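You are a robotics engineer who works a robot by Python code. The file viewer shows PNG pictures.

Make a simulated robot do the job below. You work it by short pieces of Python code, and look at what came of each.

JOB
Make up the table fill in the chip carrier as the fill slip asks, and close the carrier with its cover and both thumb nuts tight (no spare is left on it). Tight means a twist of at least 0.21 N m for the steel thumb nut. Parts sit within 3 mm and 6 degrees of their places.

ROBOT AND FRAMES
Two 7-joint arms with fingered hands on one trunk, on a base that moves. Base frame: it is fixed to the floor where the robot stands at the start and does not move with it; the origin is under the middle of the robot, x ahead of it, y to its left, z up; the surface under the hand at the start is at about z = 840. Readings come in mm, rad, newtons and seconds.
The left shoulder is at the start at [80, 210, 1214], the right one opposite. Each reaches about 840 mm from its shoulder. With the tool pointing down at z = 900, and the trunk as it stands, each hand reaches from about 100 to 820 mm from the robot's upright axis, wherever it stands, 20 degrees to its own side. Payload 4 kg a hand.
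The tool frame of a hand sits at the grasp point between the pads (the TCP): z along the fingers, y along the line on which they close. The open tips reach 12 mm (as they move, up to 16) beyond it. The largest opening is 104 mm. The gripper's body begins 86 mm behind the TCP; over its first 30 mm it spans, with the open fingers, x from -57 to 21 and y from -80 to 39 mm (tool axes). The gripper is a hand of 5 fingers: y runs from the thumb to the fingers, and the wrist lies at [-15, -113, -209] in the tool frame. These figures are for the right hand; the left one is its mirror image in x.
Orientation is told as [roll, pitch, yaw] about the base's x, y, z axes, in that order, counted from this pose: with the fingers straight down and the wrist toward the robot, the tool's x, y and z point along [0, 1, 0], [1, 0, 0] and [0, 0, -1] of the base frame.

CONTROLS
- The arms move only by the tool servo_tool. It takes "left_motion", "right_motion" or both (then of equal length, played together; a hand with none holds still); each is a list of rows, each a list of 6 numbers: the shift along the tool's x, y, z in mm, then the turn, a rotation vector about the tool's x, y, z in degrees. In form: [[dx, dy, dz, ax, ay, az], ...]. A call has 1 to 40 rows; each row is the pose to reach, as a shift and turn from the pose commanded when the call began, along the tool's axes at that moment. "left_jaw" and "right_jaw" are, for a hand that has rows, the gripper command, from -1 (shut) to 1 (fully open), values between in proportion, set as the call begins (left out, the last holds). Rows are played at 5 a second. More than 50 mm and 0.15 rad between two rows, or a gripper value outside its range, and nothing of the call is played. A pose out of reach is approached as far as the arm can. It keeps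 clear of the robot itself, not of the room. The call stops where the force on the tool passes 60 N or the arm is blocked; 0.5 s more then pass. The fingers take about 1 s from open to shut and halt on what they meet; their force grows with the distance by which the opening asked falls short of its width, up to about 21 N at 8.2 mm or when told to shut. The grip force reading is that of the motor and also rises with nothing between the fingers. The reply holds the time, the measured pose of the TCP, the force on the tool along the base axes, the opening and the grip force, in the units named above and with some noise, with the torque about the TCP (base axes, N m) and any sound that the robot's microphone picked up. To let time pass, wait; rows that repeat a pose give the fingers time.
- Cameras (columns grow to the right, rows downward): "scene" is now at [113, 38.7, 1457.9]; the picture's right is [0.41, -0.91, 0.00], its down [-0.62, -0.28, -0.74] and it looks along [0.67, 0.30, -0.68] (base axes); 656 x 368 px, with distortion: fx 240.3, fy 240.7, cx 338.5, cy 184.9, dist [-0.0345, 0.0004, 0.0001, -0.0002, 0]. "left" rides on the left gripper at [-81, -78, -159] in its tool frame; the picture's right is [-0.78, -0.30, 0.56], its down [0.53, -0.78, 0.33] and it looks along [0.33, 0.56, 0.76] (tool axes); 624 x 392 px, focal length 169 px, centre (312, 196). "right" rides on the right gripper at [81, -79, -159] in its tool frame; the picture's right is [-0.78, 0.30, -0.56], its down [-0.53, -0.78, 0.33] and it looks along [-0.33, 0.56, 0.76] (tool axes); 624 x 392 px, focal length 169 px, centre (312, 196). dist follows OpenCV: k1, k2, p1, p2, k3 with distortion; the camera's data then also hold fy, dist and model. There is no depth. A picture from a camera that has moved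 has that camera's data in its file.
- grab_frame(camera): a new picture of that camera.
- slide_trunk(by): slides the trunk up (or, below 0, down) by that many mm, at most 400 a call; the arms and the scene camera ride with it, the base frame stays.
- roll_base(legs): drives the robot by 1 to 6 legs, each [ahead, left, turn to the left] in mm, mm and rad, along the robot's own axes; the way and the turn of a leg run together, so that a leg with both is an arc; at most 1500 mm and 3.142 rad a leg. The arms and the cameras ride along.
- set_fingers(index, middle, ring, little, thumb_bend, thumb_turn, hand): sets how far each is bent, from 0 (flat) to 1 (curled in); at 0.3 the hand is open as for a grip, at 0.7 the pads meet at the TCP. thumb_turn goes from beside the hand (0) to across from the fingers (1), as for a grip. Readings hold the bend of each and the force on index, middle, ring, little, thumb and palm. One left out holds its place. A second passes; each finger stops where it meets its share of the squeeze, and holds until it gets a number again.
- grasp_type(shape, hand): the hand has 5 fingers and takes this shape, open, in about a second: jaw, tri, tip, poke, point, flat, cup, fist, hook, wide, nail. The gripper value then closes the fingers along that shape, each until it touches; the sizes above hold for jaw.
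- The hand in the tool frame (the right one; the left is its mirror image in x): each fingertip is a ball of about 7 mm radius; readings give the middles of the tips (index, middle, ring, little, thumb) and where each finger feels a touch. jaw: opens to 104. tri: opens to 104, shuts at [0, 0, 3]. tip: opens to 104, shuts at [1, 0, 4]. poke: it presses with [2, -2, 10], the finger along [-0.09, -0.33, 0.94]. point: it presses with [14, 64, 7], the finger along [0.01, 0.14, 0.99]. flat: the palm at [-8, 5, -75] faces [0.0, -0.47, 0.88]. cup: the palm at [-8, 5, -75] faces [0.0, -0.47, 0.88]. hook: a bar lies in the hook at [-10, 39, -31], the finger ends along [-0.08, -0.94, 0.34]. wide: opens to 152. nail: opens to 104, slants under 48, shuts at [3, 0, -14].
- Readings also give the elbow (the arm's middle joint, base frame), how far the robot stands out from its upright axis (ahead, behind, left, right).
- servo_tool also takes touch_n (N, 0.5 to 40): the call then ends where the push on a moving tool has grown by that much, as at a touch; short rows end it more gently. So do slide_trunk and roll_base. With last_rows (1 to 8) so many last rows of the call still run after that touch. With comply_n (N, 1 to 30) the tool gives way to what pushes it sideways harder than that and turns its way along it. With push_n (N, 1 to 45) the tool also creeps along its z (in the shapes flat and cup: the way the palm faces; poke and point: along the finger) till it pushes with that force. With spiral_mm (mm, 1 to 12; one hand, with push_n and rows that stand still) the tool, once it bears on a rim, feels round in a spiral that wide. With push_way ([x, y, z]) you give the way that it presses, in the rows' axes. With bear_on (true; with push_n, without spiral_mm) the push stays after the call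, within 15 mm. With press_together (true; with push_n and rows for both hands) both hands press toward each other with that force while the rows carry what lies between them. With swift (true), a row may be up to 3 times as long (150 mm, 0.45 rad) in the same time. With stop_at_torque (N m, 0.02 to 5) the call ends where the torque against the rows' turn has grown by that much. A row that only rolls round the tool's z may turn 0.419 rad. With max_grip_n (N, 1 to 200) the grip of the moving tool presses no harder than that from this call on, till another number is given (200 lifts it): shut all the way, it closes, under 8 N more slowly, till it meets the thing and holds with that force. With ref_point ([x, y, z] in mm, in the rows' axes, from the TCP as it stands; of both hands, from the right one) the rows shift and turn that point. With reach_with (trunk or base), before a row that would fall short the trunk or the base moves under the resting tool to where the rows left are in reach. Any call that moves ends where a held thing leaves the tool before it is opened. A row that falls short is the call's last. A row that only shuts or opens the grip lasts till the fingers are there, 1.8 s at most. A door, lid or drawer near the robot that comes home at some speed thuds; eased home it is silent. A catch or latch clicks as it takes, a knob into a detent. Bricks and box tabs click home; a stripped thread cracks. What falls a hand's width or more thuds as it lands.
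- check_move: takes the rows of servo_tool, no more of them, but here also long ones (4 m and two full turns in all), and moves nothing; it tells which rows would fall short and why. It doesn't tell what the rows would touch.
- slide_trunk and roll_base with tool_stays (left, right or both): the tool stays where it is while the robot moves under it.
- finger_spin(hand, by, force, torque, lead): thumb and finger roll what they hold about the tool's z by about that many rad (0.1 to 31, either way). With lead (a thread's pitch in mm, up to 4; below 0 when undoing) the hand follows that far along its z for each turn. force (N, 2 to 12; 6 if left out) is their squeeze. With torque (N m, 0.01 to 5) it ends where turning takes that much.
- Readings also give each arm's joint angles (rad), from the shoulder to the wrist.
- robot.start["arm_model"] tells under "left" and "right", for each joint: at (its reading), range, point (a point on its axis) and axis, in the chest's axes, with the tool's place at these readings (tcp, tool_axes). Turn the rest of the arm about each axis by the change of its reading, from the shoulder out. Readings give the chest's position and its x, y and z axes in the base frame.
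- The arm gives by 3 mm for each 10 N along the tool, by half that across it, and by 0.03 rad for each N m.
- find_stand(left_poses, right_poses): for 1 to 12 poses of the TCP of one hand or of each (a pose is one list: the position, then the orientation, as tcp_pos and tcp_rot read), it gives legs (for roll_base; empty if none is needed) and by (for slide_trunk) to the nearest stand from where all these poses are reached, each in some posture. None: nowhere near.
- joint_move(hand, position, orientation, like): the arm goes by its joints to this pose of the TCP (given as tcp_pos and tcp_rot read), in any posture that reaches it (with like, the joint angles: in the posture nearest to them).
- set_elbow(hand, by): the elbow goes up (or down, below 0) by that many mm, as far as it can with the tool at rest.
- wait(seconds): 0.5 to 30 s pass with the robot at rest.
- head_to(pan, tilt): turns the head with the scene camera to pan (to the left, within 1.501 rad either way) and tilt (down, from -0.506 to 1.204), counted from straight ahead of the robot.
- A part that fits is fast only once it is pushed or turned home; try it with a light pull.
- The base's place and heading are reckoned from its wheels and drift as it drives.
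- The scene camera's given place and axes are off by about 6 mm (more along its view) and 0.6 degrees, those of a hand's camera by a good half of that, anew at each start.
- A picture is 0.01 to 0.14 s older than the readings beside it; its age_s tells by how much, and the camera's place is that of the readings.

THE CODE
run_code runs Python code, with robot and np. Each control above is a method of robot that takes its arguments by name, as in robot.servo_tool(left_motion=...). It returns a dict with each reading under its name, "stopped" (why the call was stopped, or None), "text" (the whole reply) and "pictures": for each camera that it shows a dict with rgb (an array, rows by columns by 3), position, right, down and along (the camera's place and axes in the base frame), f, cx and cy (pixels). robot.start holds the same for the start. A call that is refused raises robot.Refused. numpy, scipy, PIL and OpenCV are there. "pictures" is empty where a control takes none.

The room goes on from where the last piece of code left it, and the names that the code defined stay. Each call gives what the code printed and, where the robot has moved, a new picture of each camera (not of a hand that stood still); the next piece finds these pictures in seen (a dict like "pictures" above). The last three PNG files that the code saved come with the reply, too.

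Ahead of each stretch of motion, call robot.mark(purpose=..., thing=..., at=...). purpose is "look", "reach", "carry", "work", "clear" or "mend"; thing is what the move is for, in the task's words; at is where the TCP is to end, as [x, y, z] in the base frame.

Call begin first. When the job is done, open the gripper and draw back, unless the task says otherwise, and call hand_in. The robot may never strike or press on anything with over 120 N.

Request:
begin()

```text
The code runs in /workdir/runs/start0.
clock: 0.0
left_tcp_pos: [342.5, 386.8, 1127.7]
left_tcp_rot: [-0.003, 0.001, 0.0]
left_wrist_force: [0.4, 0.0, 0.1]
left_ft_torque: [-0.05, -0.01, 0.0]
left_opening: 103.6
left_grip_force: 0.0
left_shape: jaw
left_bend: [0.3, 0.3, 0.3, 0.3, 0.3, 0.97]
left_finger forces: [0.0, 0.0, 0.0, 0.1, 0.1, 0.0]
left_fingertips: [[-6.2, 57.6, 3.5], [10.7, 59.7, 3.8], [27.9, 59.9, -0.5], [42.8, 57.3, -19.0], [0.2, -59.1, 2.4]]
left_joint angles: [-1.667, -1.161, 2.562, 2.075, 1.353, -1.995, 0.218]
left_elbow: [93.1, 479.2, 1079.3]
right_tcp_pos: [545.8, 20.4, 1108.2]
right_tcp_rot: [-0.001, 0.001, 0.0]
right_wrist_force: [0.1, 0.7, 0.3]
right_ft_torque: [-0.03, 0.0, 0.01]
right_opening: 103.8
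right_grip_force: 0.0
right_shape: jaw
right_bend: [0.3, 0.3, 0.3, 0.3, 0.3, 0.97]
right_finger forces: [0.1, 0.0, 0.1, 0.0, 0.0, 0.0]
right_fingertips: [[6.9, 58.5, 3.5], [-11.6, 58.9, 4.0], [-27.9, 59.0, -0.4], [-42.9, 57.1, -19.7], [0.2, -59.5, 1.8]]
right_joint angles: [-0.599, 1.094, 0.07, 1.456, -0.41, -1.937, 0.279]
right_elbow: [291.5, -64.7, 1058.0]
trunk travel left (down, up): [-589.0, 251.0]
robot x, y, heading: [-1.6, -0.1, -0.001]
stands out: [620.0, 270.0, 546.0, 298.0]
chest position: [2.6, 1.4, 1214.9]
chest axes: [[1.0, 0.0, -0.0022], [0.0, 1.0, -0.0017], [0.0022, 0.0017, 1.0]]
head pan, tilt: [0.426, 0.74]
at 0 s; pictures: scene, right, left
```

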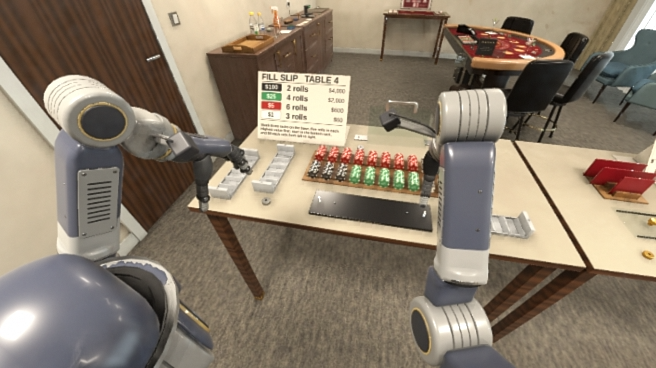

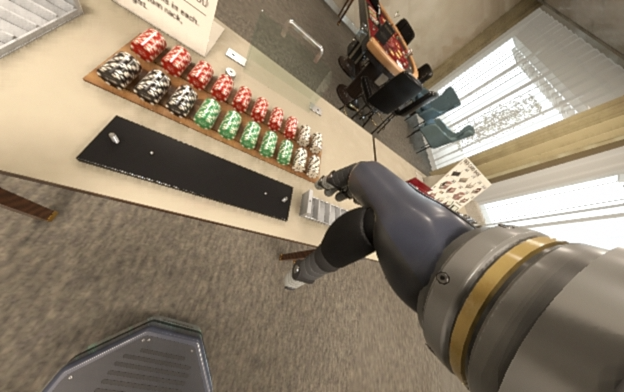

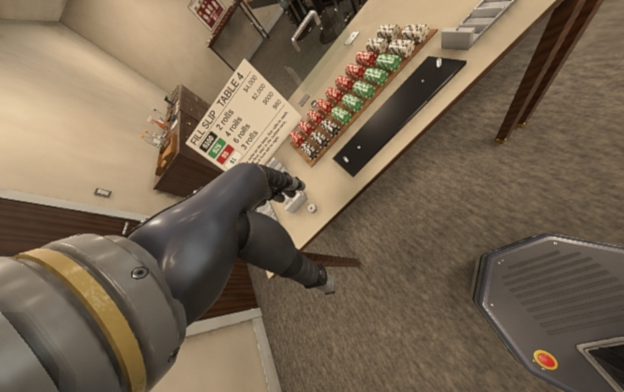

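```python
from PIL import Image
import cv2, os
print(robot.start.keys())
print(robot.start['text'] if 'text' in robot.start else '')
P=robot.start['pictures']
for k,v in P.items():
    print(k,{a:(b if a!='rgb' else b.shape) for a,b in v.items()})
def crop(pic,x0,y0,x1,y1,s,name):
    im=pic['rgb'] if isinstance(pic,dict) else pic
    c=Image.fromarray(im[y0:y1,x0:x1]).resize(((x1-x0)*s,(y1-y0)*s),Image.BICUBIC)
    c.save(name)
crop(P['scene'],245,60,365,150,10,'a.png')
crop(P['scene'],190,90,550,260,4,'b.png')
crop(P['right'],0,0,400,260,4,'c.png')
print(robot.start['arm_model'])
```

```text
dict_keys(['stopped', 'text', 'clock', 'left_tcp_pos', 'left_tcp_rot', 'left_wrist_force', 'left_ft_torque', 'left_opening', 'left_grip_force', 'left_shape', 'left_bend', 'left_finger forces', 'left_fingertips', 'left_joint angles', 'left_elbow', 'right_tcp_pos', 'right_tcp_rot', 'right_wrist_force', 'right_ft_torque', 'right_opening', 'right_grip_force', 'right_shape', 'right_bend', 'right_finger forces', 'right_fingertips', 'right_joint angles', 'right_elbow', 'trunk travel left (down, up)', 'robot x, y, heading', 'stands out', 'chest position', 'chest axes', 'head pan, tilt', 'pictures', 'arm_model'])
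clock: 0.0
left_tcp_pos: [342.5, 386.8, 1127.7]
left_tcp_rot: [-0.003, 0.001, 0.0]
left_wrist_force: [0.4, 0.0, 0.1]
left_ft_torque: [-0.05, -0.01, 0.0]
left_opening: 103.6
left_grip_force: 0.0
left_shape: jaw
left_bend: [0.3, 0.3, 0.3, 0.3, 0.3, 0.97]
left_finger forces: [0.0, 0.0, 0.0, 0.1, 0.1, 0.0]
left_fingertips: [[-6.2, 57.6, 3.5], [10.7, 59.7, 3.8], [27.9, 59.9, -0.5], [42.8, 57.3, -19.0], [0.2, -59.1, 2.4]]
left_joint angles: [-1.667, -1.161, 2.562, 2.075, 1.353, -1.995, 0.218]
left_elbow: [93.1, 479.2, 1079.3]
right_tcp_pos: [545.8, 20.4, 1108.2]
right_tcp_rot: [-0.001, 0.001, 0.0]
right_wrist_force: [0.1, 0.7, 0.3]
right_ft_torque: [-0.03, 0.0, 0.01]
right_opening: 103.8
right_grip_force: 0.0
right_shape: jaw
right_bend: [0.3, 0.3, 0.3, 0.3, 0.3, 0.97]
right_finger forces: [0.1, 0.0, 0.1, 0.0, 0.0, 0.0]
right_fingertips: [[6.9, 58.5, 3.5], [-11.6, 58.9, 4.0], [-27.9, 59.0, -0.4], [-42.9, 57.1, -19.7], [0.2, -59.5, 1.8]]
right_joint angles: [-0.599, 1.094, 0.07, 1.456, -0.41, -1.937, 0.279]
right_elbow: [291.5, -64.7, 1058.0]
trunk travel left (down, up): [-589.0, 251.0]
robot x, y, heading: [-1.6, -0.1, -0.001]
stands out: [620.0, 270.0, 546.0, 298.0]
chest position: [2.6, 1.4, 1214.9]
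chest axes: [[1.0, 0.0, -0.0022], [0.0, 1.0, -0.0017], [0.0022, 0.0017, 1.0]]
head pan, tilt: [0.426, 0.74]
scene {'position': array([ 113. ,   38.7, 1457.9]), 'right': array([ 4.137e-01, -9.104e-01,  6.000e-04]), 'down': array([-0.6156, -0.2803, -0.7365]), 'along': array([ 0.6707,  0.3043, -0.6764]), 'f': 240.3, 'cx': 338.5, 'cy': 184.9, 'fy': 240.7, 'dist': array([-0.0345,  0.0004,  0.0001, -0.0002,  0.    ]), 'model': 'radial', 'age_s': 0.108, 'rgb': (368, 656, 3)}
right {'position': array([ 466.5,  102.8, 1265.6]), 'right': array([ 0.2965, -0.7756,  0.5573]), 'down': array([-0.7764, -0.5355, -0.3322]), 'along': array([ 0.5561, -0.3342, -0.7609]), 'f': 168.7, 'cx': 312.0, 'cy': 196.0, 'age_s': 0.103, 'rgb': (392, 624, 3)}
left {'position': array([ 263.9,  304.9, 1285.9]), 'right': array([-0.2979, -0.7768, -0.5549]), 'down': array([-0.7775,  0.5346, -0.331 ]), 'along': array([ 0.5538,  0.3329, -0.7632]), 'f': 168.7, 'cx': 312.0, 'cy': 196.0, 'age_s': 0.087, 'rgb': (392, 624, 3)}
{'left': {'at': [-1.66731, -1.16082, 2.56214, 2.07572, 1.35298, -1.99526, 0.21886], 'range': [[-1.8675, 1.8675], [-1.15192, 2.16421], [-2.56563, 2.56563], [0.03491, 2.56563], [-2.86234, 2.86234], [-2.00713, 2.00713], [-3.00197, 3.00197]], 'point': [[77.2, 207.9, 70.6], [77.4, 208.0, 0.6], [85.4, 290.2, -35.1], [92.6, 476.5, -133.8], [129.7, 438.7, -51.3], [223.7, 398.2, 125.2], [265.9, 398.3, 69.4]], 'axis': [[-0.0022, -0.0017, 1.0], [-0.9953, 0.0964, -0.002], [-0.0893, -0.9135, 0.3968], [0.8129, -0.2971, -0.501], [-0.4605, 0.1987, -0.8651], [-0.1725, -0.9761, -0.1324], [-0.6038, -0.0014, 0.7971]], 'slides': [False, False, False, False, False, False, False], 'tcp': [337.7, 383.5, -83.7], 'tool_axes': [[-0.0005, 1.0, 0.0014], [1.0, 0.0005, 0.0025], [0.0025, 0.0014, -1.0]]}, 'right': {'at': [-0.59795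, 1.0938, 0.06894, 1.45491, -0.40998, -1.93801, 0.27925], 'range': [[-1.8675, 1.8675], [-1.15192, 2.16421], [-2.56563, 2.56563], [0.03491, 2.56563], [-2.86234, 2.86234], [-2.00713, 2.00713], [-3.00197, 3.00197]], 'point': [[77.2, -212.1, 69.9], [77.4, -212.0, -0.1], [143.5, -166.9, -41.2], [289.6, -65.7, -154.8], [323.7, -50.6, -64.2], [425.2, 1.6, 104.9], [467.6, 1.6, 49.2]], 'axis': [[0.0022, 0.0017, -1.0], [0.563, -0.8264, -0.0002], [0.7352, 0.5009, -0.4567], [0.5357, -0.8422, -0.0614], [0.4976, 0.256, 0.8288], [0.2194, -0.9615, 0.1653], [0.6046, 0.001, -0.7966]], 'slides': [False, False, False, False, False, False, False], 'tcp': [539.4, 16.8, -103.9], 'tool_axes': [[0.0002, 1.0, 0.0014], [1.0, -0.0002, 0.0035], [0.0035, 0.0014, -1.0]]}}
at 0 s; pictures: a.png, b.png, c.png
```

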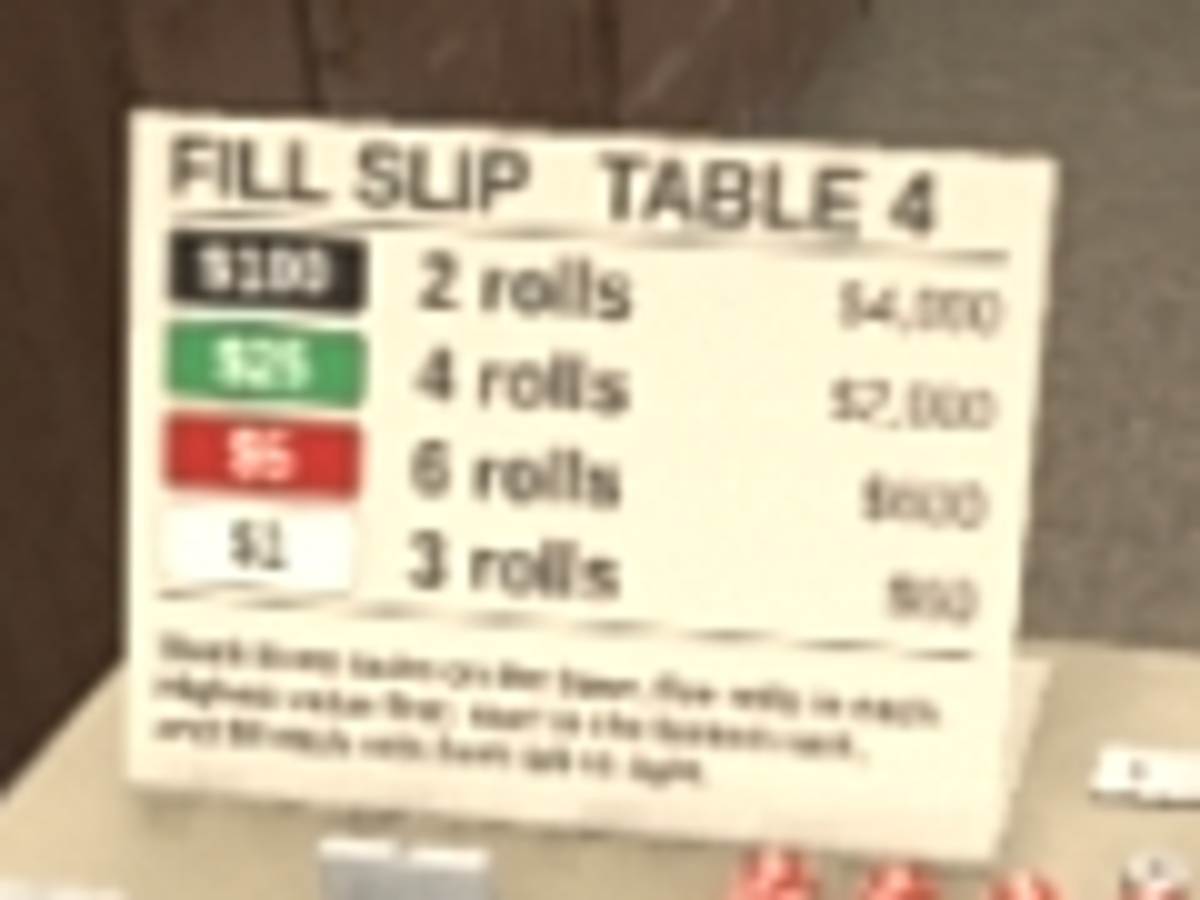

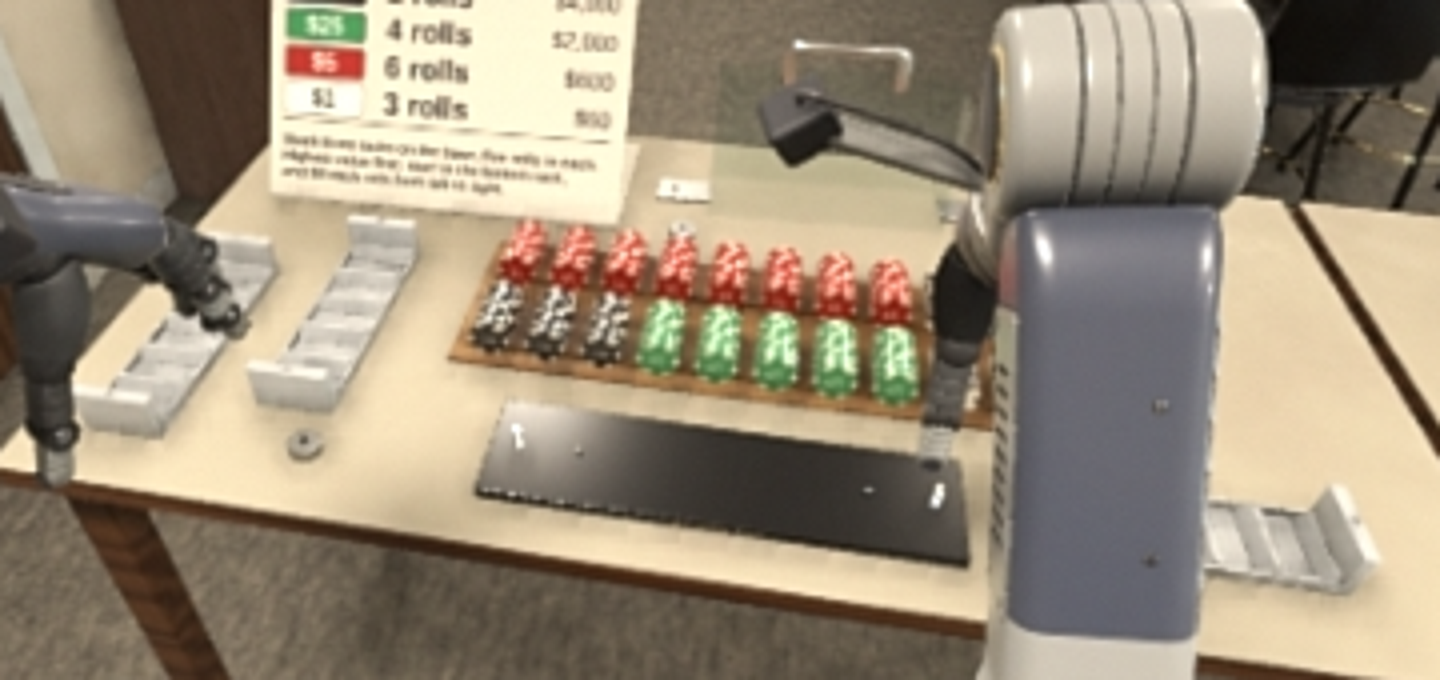

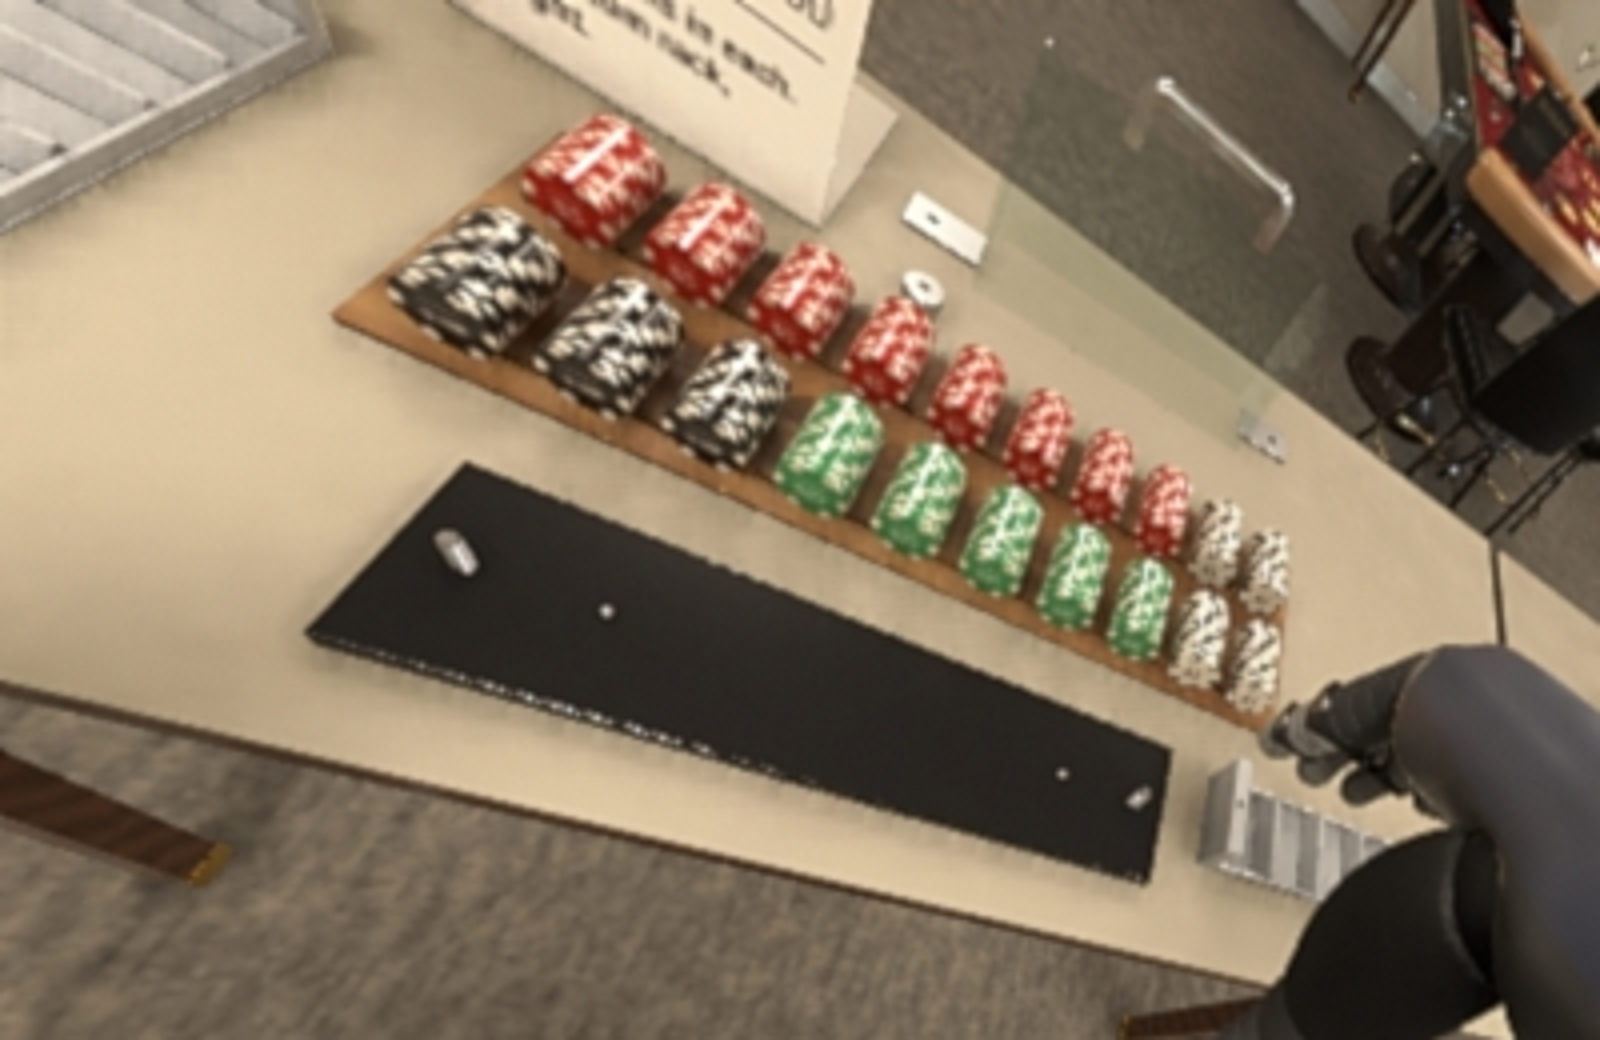

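```python
from scipy.spatial.transform import Rotation as Rot
def grab(cam,n=1):
    ims=[]
    for i in range(n):
        r=robot.grab_frame(camera=cam)
        p=r['pictures'][cam]
        ims.append(p['rgb'].astype(np.float32))
    p=dict(p); p['rgb']=np.clip(np.mean(ims,0)+0.5,0,255).astype(np.uint8); p['f32']=np.mean(ims,0)
    return p
def proj(p,X):
    X=np.asarray(X,float); d=X-p['position']
    x=d@p['right']; y=d@p['down']; z=d@p['along']
    x=x/z;y=y/z
    if 'dist' in p:
        k1,k2,p1,p2,k3=p['dist']; r2=x*x+y*y
        rad=1+k1*r2+k2*r2**2+k3*r2**3
        x,y=x*rad+2*p1*x*y+p2*(r2+2*x*x), y*rad+p1*(r2+2*y*y)+2*p2*x*y
    return np.stack([p['f']*x+p['cx'],p.get('fy',p['f'])*y+p['cy']],-1)
def ray(p,uv):
    uv=np.asarray(uv,float)
    x=(uv[...,0]-p['cx'])/p['f']; y=(uv[...,1]-p['cy'])/p.get('fy',p['f'])
    if 'dist' in p:
        k1,k2,p1,p2,k3=p['dist']; x0,y0=x.copy(),y.copy()
        for i in range(20):
            r2=x*x+y*y; rad=1+k1*r2+k2*r2**2+k3*r2**3
            x,y=(x0-2*p1*x*y-p2*(r2+2*x*x))/rad,(y0-p1*(r2+2*y*y)-2*p2*x*y)/rad
    d=x[...,None]*p['right']+y[...,None]*p['down']+p['along']
    return d/np.linalg.norm(d,axis=-1,keepdims=True)
def onz(p,uv,z):
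    d=ray(p,uv); t=(z-p['position'][2])/d[...,2]
    return p['position']+t[...,None]*d
def tri(obs):
    A=np.zeros((3,3));b=np.zeros(3)
    for p,uv in obs:
        d=ray(p,uv);M=np.eye(3)-np.outer(d,d);A+=M;b+=M@p['position']
    X=np.linalg.solve(A,b)
    return X,[np.round(proj(p,X)-uv,1) for p,uv in obs]
def topview(p,z,x0,x1,y0,y1,s,name=None,grid=50,gain=1.0):
    # rows: x decreasing; cols: y decreasing
    xs=x1-np.arange(int((x1-x0)*s))/s; ys=y1-np.arange(int((y1-y0)*s))/s
    X=np.stack(np.broadcast_arrays(xs[:,None],ys[None,:],z+0*xs[:,None]),-1)
    uv=proj(p,X).astype(np.float32)
    im=cv2.remap(p['rgb'],uv[...,0],uv[...,1],cv2.INTER_CUBIC)
    im=np.clip(im*gain,0,255).astype(np.uint8)
    im[((X-p['position'])@p['along'])<1]=0
    if grid:
        ov=im.copy()
        for x in range(int(np.ceil(x0/grid))*grid,int(x1),grid):
            r=int(round((x1-x)*s)); cv2.line(ov,(0,r),(im.shape[1],r),(0,120,255),1); cv2.putText(im,str(x),(2,r-2),0,0.45,(0,0,255),1);cv2.putText(ov,str(x),(2,r-2),0,0.45,(0,0,255),1)
        for y in range(int(np.ceil(y0/grid))*grid,int(y1),grid):
            c=int(round((y1-y)*s)); cv2.line(ov,(c,0),(c,im.shape[0]),(0,120,255),1); cv2.putText(im,str(y),(c+2,12),0,0.45,(0,0,255),1);cv2.putText(ov,str(y),(c+2,12),0,0.45,(0,0,255),1)
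        im=cv2.addWeighted(im,0.6,ov,0.4,0)
    if name: Image.fromarray(im).save(name)
    return im
S0=grab('scene',8);R0=grab('right',8);L0=grab('left',8)
topview(S0,840,350,1000,-450,750,1.4,'a.png')
topview(R0,840,350,1000,-450,750,1.4,'b.png')
topview(L0,840,350,1000,-450,750,1.4,'c.png')
print(robot.grab_frame(camera='scene')['text'])
```

```text
taken
at 0 s; pictures: a.png, b.png, c.png
```

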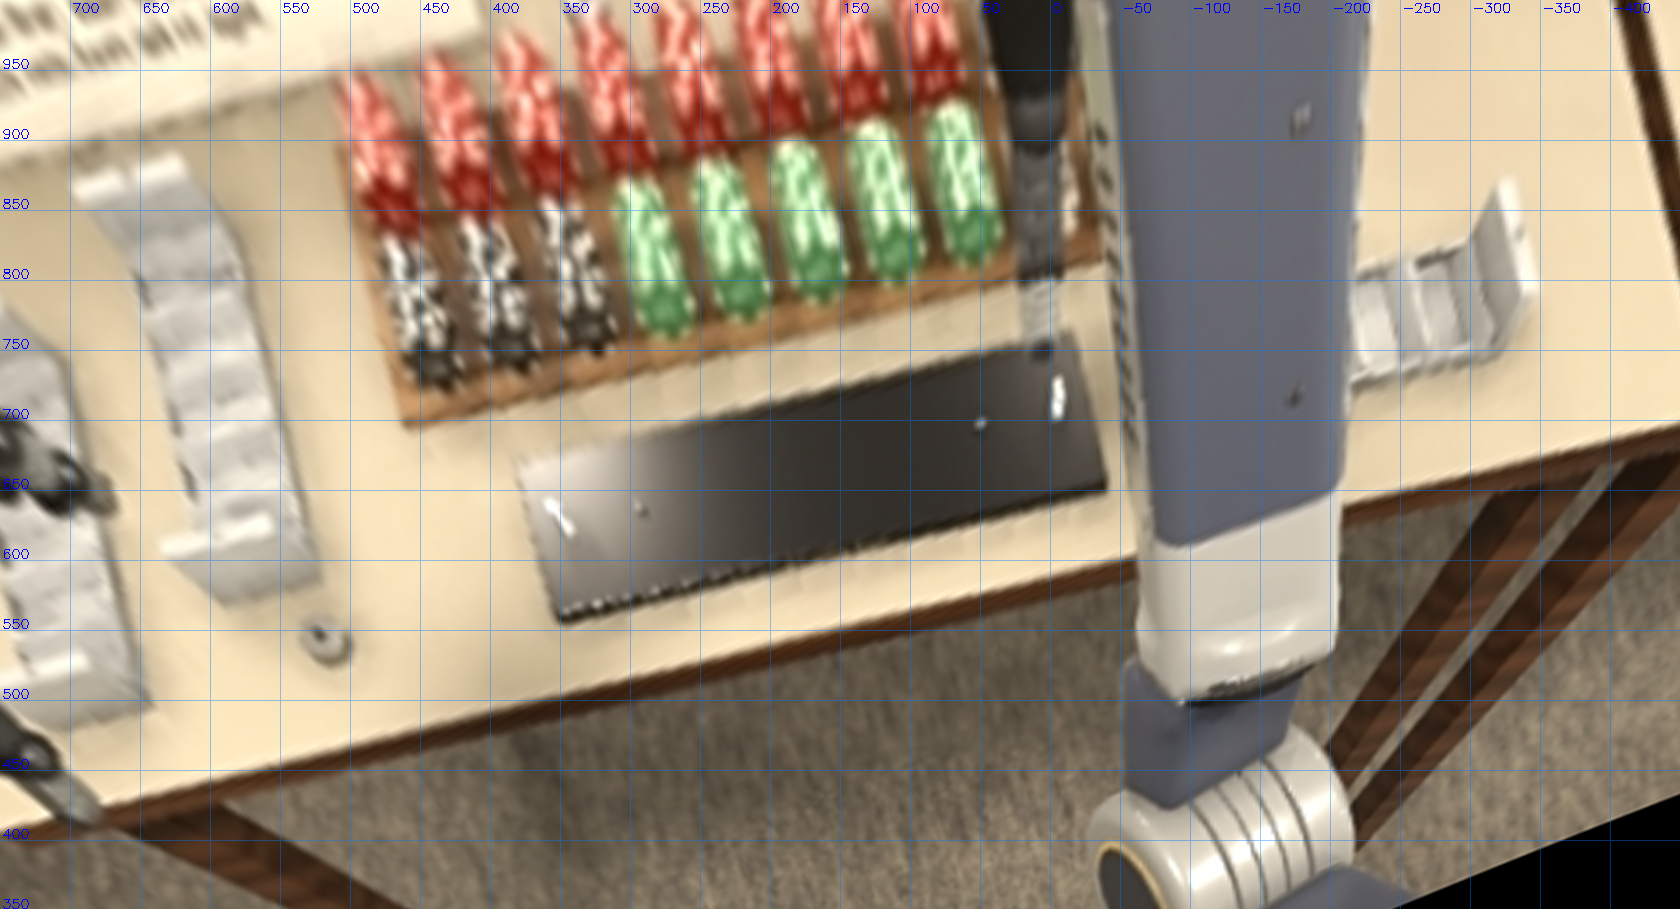

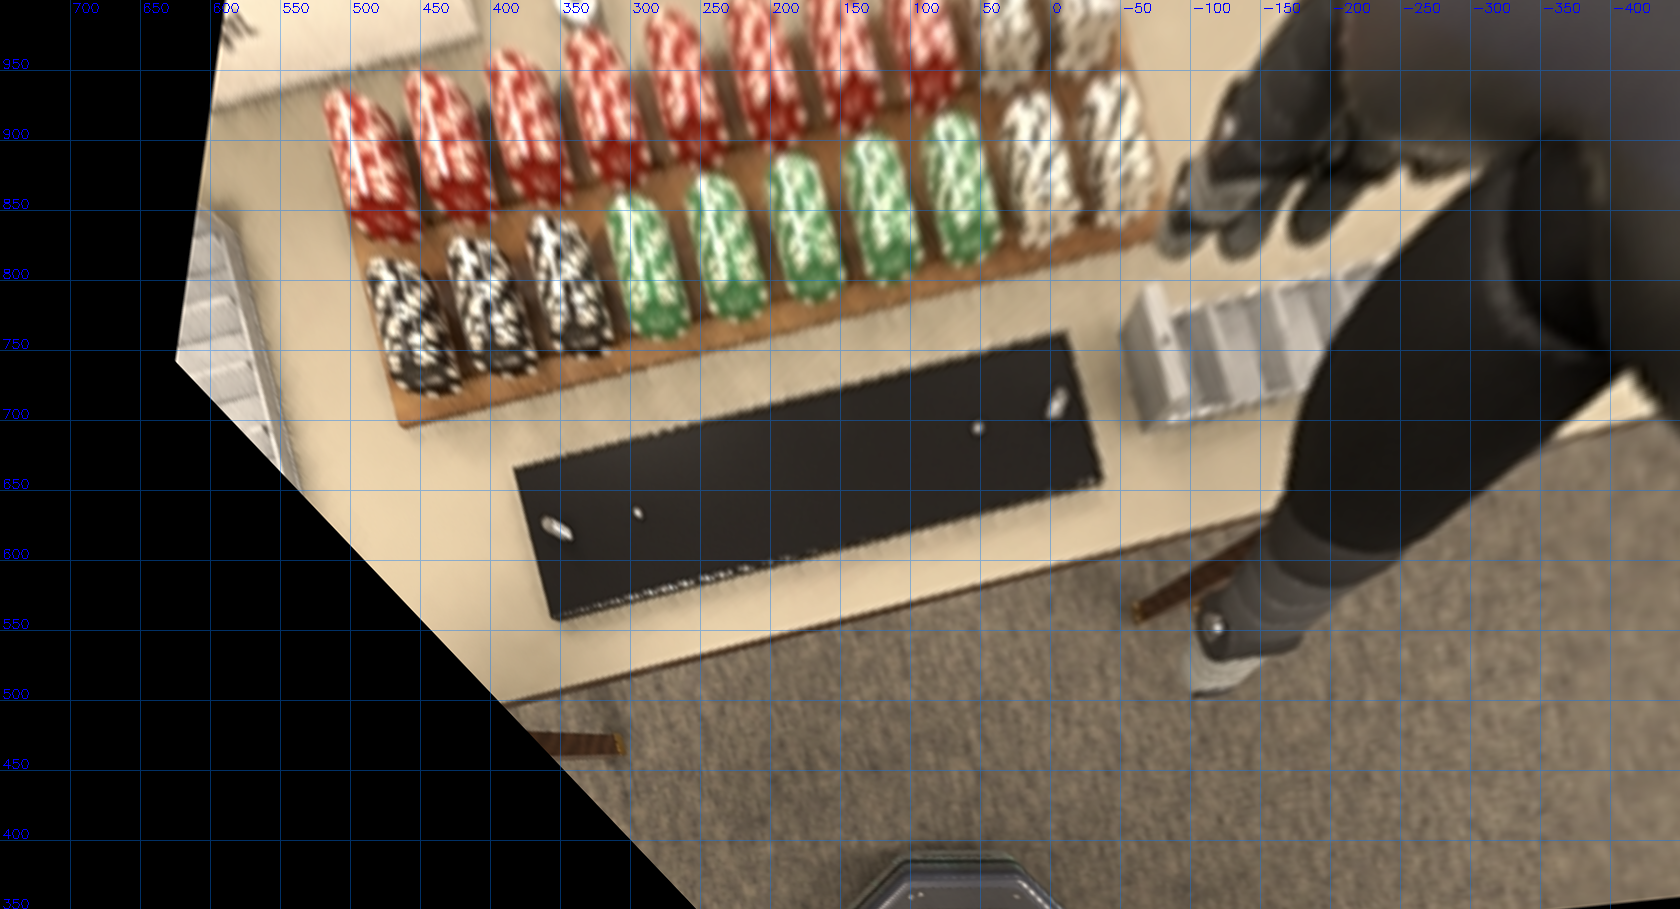

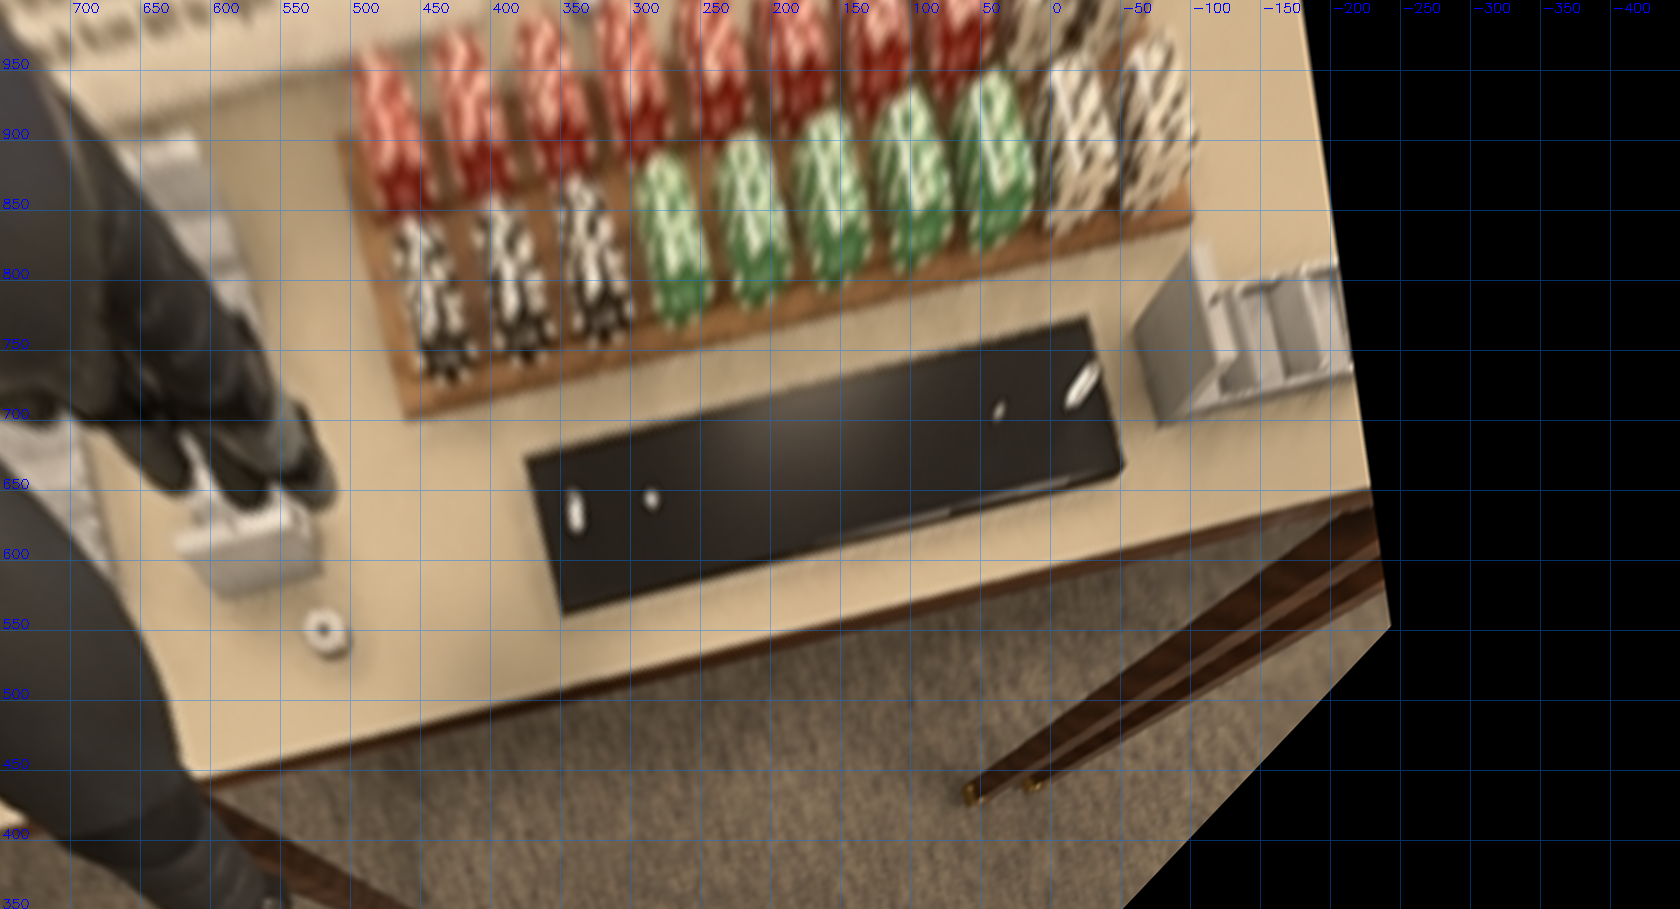

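```python
def zoom(p,x0,y0,x1,y1,s,name=None,pts=None,lines=None,gain=1.0,tick=10,gamma=1.0,interp=cv2.INTER_CUBIC):
    im=p['f32'] if 'f32' in p else p['rgb'].astype(np.float32)
    # output pixel (i,j) centre <-> source x0+ (j+0.5)/s-0.5
    W,H=int((x1-x0)*s),int((y1-y0)*s)
    mx,my=np.meshgrid(x0+np.arange(W)/s,y0+np.arange(H)/s)
    o=cv2.remap(im,mx.astype(np.float32),my.astype(np.float32),interp)
    o=np.clip(255*(np.clip(o*gain,0,255)/255)**gamma,0,255).astype(np.uint8).copy()
    if tick:
        for x in range(int(np.ceil(x0/tick))*tick,int(x1),tick):
            c=int((x-x0)*s); cv2.line(o,(c,0),(c,8),(0,0,255),1); cv2.putText(o,str(x),(c-12,20),0,0.4,(0,0,255),1)
        for y in range(int(np.ceil(y0/tick))*tick,int(y1),tick):
            c=int((y-y0)*s); cv2.line(o,(0,c),(8,c),(0,0,255),1); cv2.putText(o,str(y),(10,c+4),0,0.4,(0,0,255),1)
    if pts is not None:
        for q in proj(p,np.array(pts,float).reshape(-1,3)):
            c=(int(round((q[0]-x0)*s)),int(round((q[1]-y0)*s))); cv2.drawMarker(o,c,(255,0,255),cv2.MARKER_CROSS,9,1)
    if lines is not None:
        for ln in lines:
            ln=np.array(ln,float)
            L=np.concatenate([np.linspace(ln[i],ln[i+1],8) for i in range(len(ln)-1)])
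            if ((L-p['position'])@p['along']).min()<5: continue
            q=(proj(p,L)-[x0,y0])*s
            cv2.polylines(o,[np.round(q*16).astype(np.int32)],False,(0,255,255),1,cv2.LINE_AA,4)
    if name: Image.fromarray(o).save(name)
    return o
zoom(S0,200,130,320,215,12,'a.png')
zoom(R0,200,0,370,240,6,'b.png')
zoom(L0,270,0,540,230,5,'c.png')
```

```text
at 0 s; pictures: a.png, b.png, c.png
```

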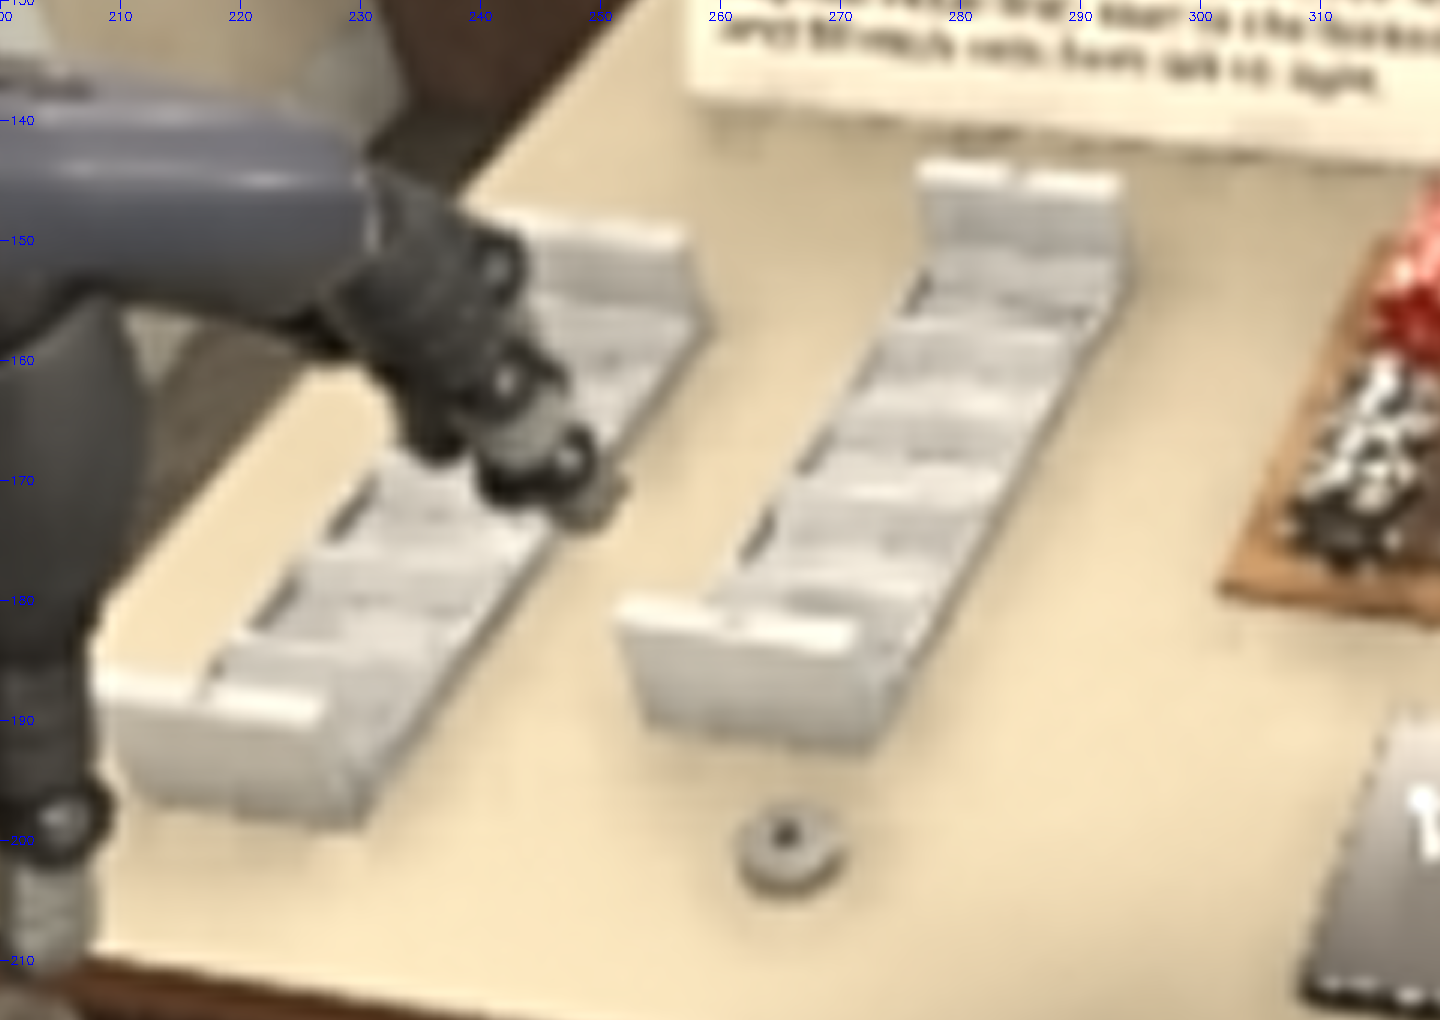

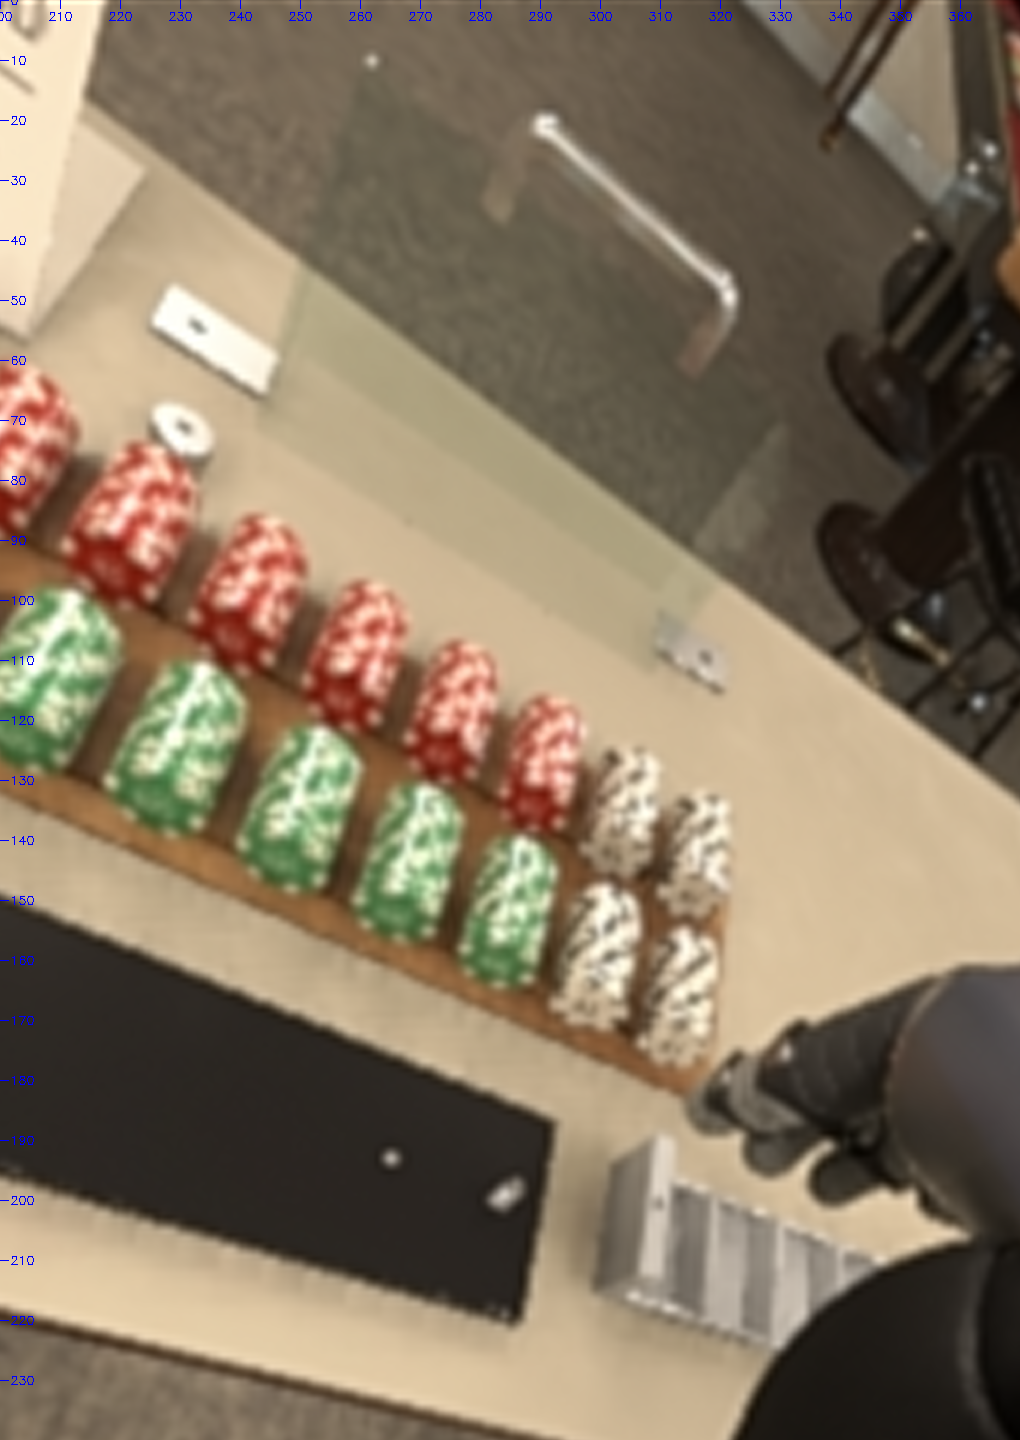

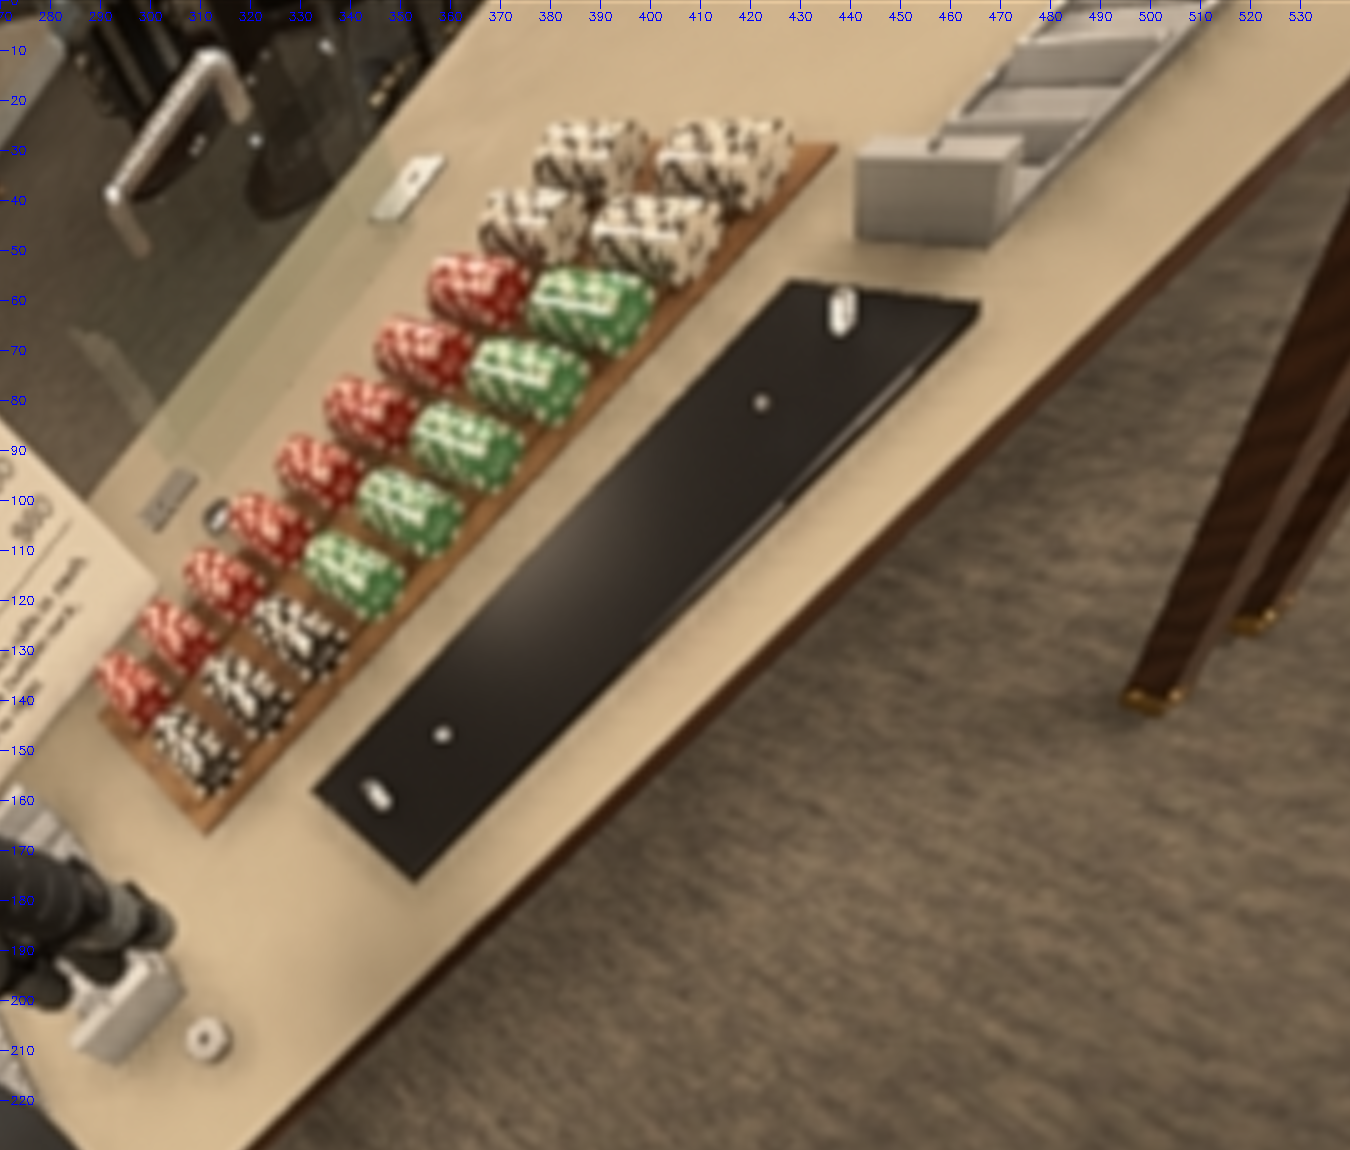

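```python
np.set_printoptions(precision=1,suppress=True,linewidth=200)
zoom(S0,295,90,450,240,8,'a.png')
zoom(R0,0,0,200,180,7,'b.png')
zoom(S0,470,190,560,260,12,'c.png')
F={'pinL':[(R0,(151.5,152.7)),(L0,(358.5,147)),(S0,(334.3,202.3))],
'pinR':[(R0,(265.2,193)),(L0,(422.3,80.5)),(S0,(407,212.3))],
'FL':[(R0,(117,115.5)),(L0,(332.5,158))],
'FR':[(R0,(292.5,187)),(L0,(428,56))],
'hL':[(R0,(291,21)),(L0,(292.5,38.5)),(S0,(389.5,101))],
'hR':[(R0,(321,48)),(L0,(312,11.5)),(S0,(416,103))],
'tabL':[(R0,(233,54.3)),(S0,(358.7,137.3))],
'tabR':[(R0,(317.5,109.5)),(L0,(352.7,35.5))],
'nut2':[(R0,(230.3,71.2)),(S0,(360,147.5))],
'nut1':[(L0,(310.8,207.7)),(S0,(265.5,199.5))],
'rack3pin':[(R0,(310,200.3)),(L0,(457,29))],
}
th=0.247
def uv_(X): return np.array([X[0]*np.cos(th)+X[1]*np.sin(th),-X[0]*np.sin(th)+X[1]*np.cos(th),X[2]])
for k,o in F.items():
    X,e=tri(o); print(k,X,uv_(X),e)
```

```text
pinL [626.6 286.3 856.4] [677.6 124.4 856.4] [array([-0.1,  0.2]), array([0.2, 0.6]), array([ 0.3, -0.7])]
pinR [683.9  50.3 858.5] [ 675.4 -118.4  858.5] [array([1. , 0.9]), array([-0. ,  1.2]), array([-0.4, -1.1])]
FL [658.8 372.2 854.9] [729.9 199.9 854.9] [array([-0.,  0.]), array([-0.,  0.])]
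FR [742.6  -4.2 868.1] [ 719.  -185.6  868.1] [array([0.1, 0.4]), array([-0.5,  0. ])]
hL [1108.5  254.6 1032.2] [1137.1  -24.2 1032.2] [array([ 1. , -0.1]), array([0.7, 0.6]), array([-0.7, -0.4])]
hR [1132.3  148.4 1034.3] [1134.2 -132.9 1034.3] [array([1.5, 0.4]), array([0.7, 0.9]), array([-1.1, -0.5])]
tabL [1016.6  348.5  881. ] [1071.    89.4  881. ] [array([0. , 0.9]), array([-0.1, -0.5])]
tabR [1138.5   44.2  867.8] [1114.8 -235.5  867.8] [array([ 0.1, -0.3]), array([0.2, 0.2])]
nut2 [970.7 324.7 861.3] [1020.6   77.5  861.3] [array([0.3, 1.3]), array([-0.3, -0.7])]
nut1 [540.4 512.9 852.5] [649.4 365.2 852.5] [array([0.2, 0.4]), array([ 0.2, -0.4])]
rack3pin [713.7 -56.7 903. ] [ 678.2 -229.4  903. ] [array([0.2, 0.7]), array([-1. ,  0.2])]
at 0 s; pictures: a.png, b.png, c.png
```

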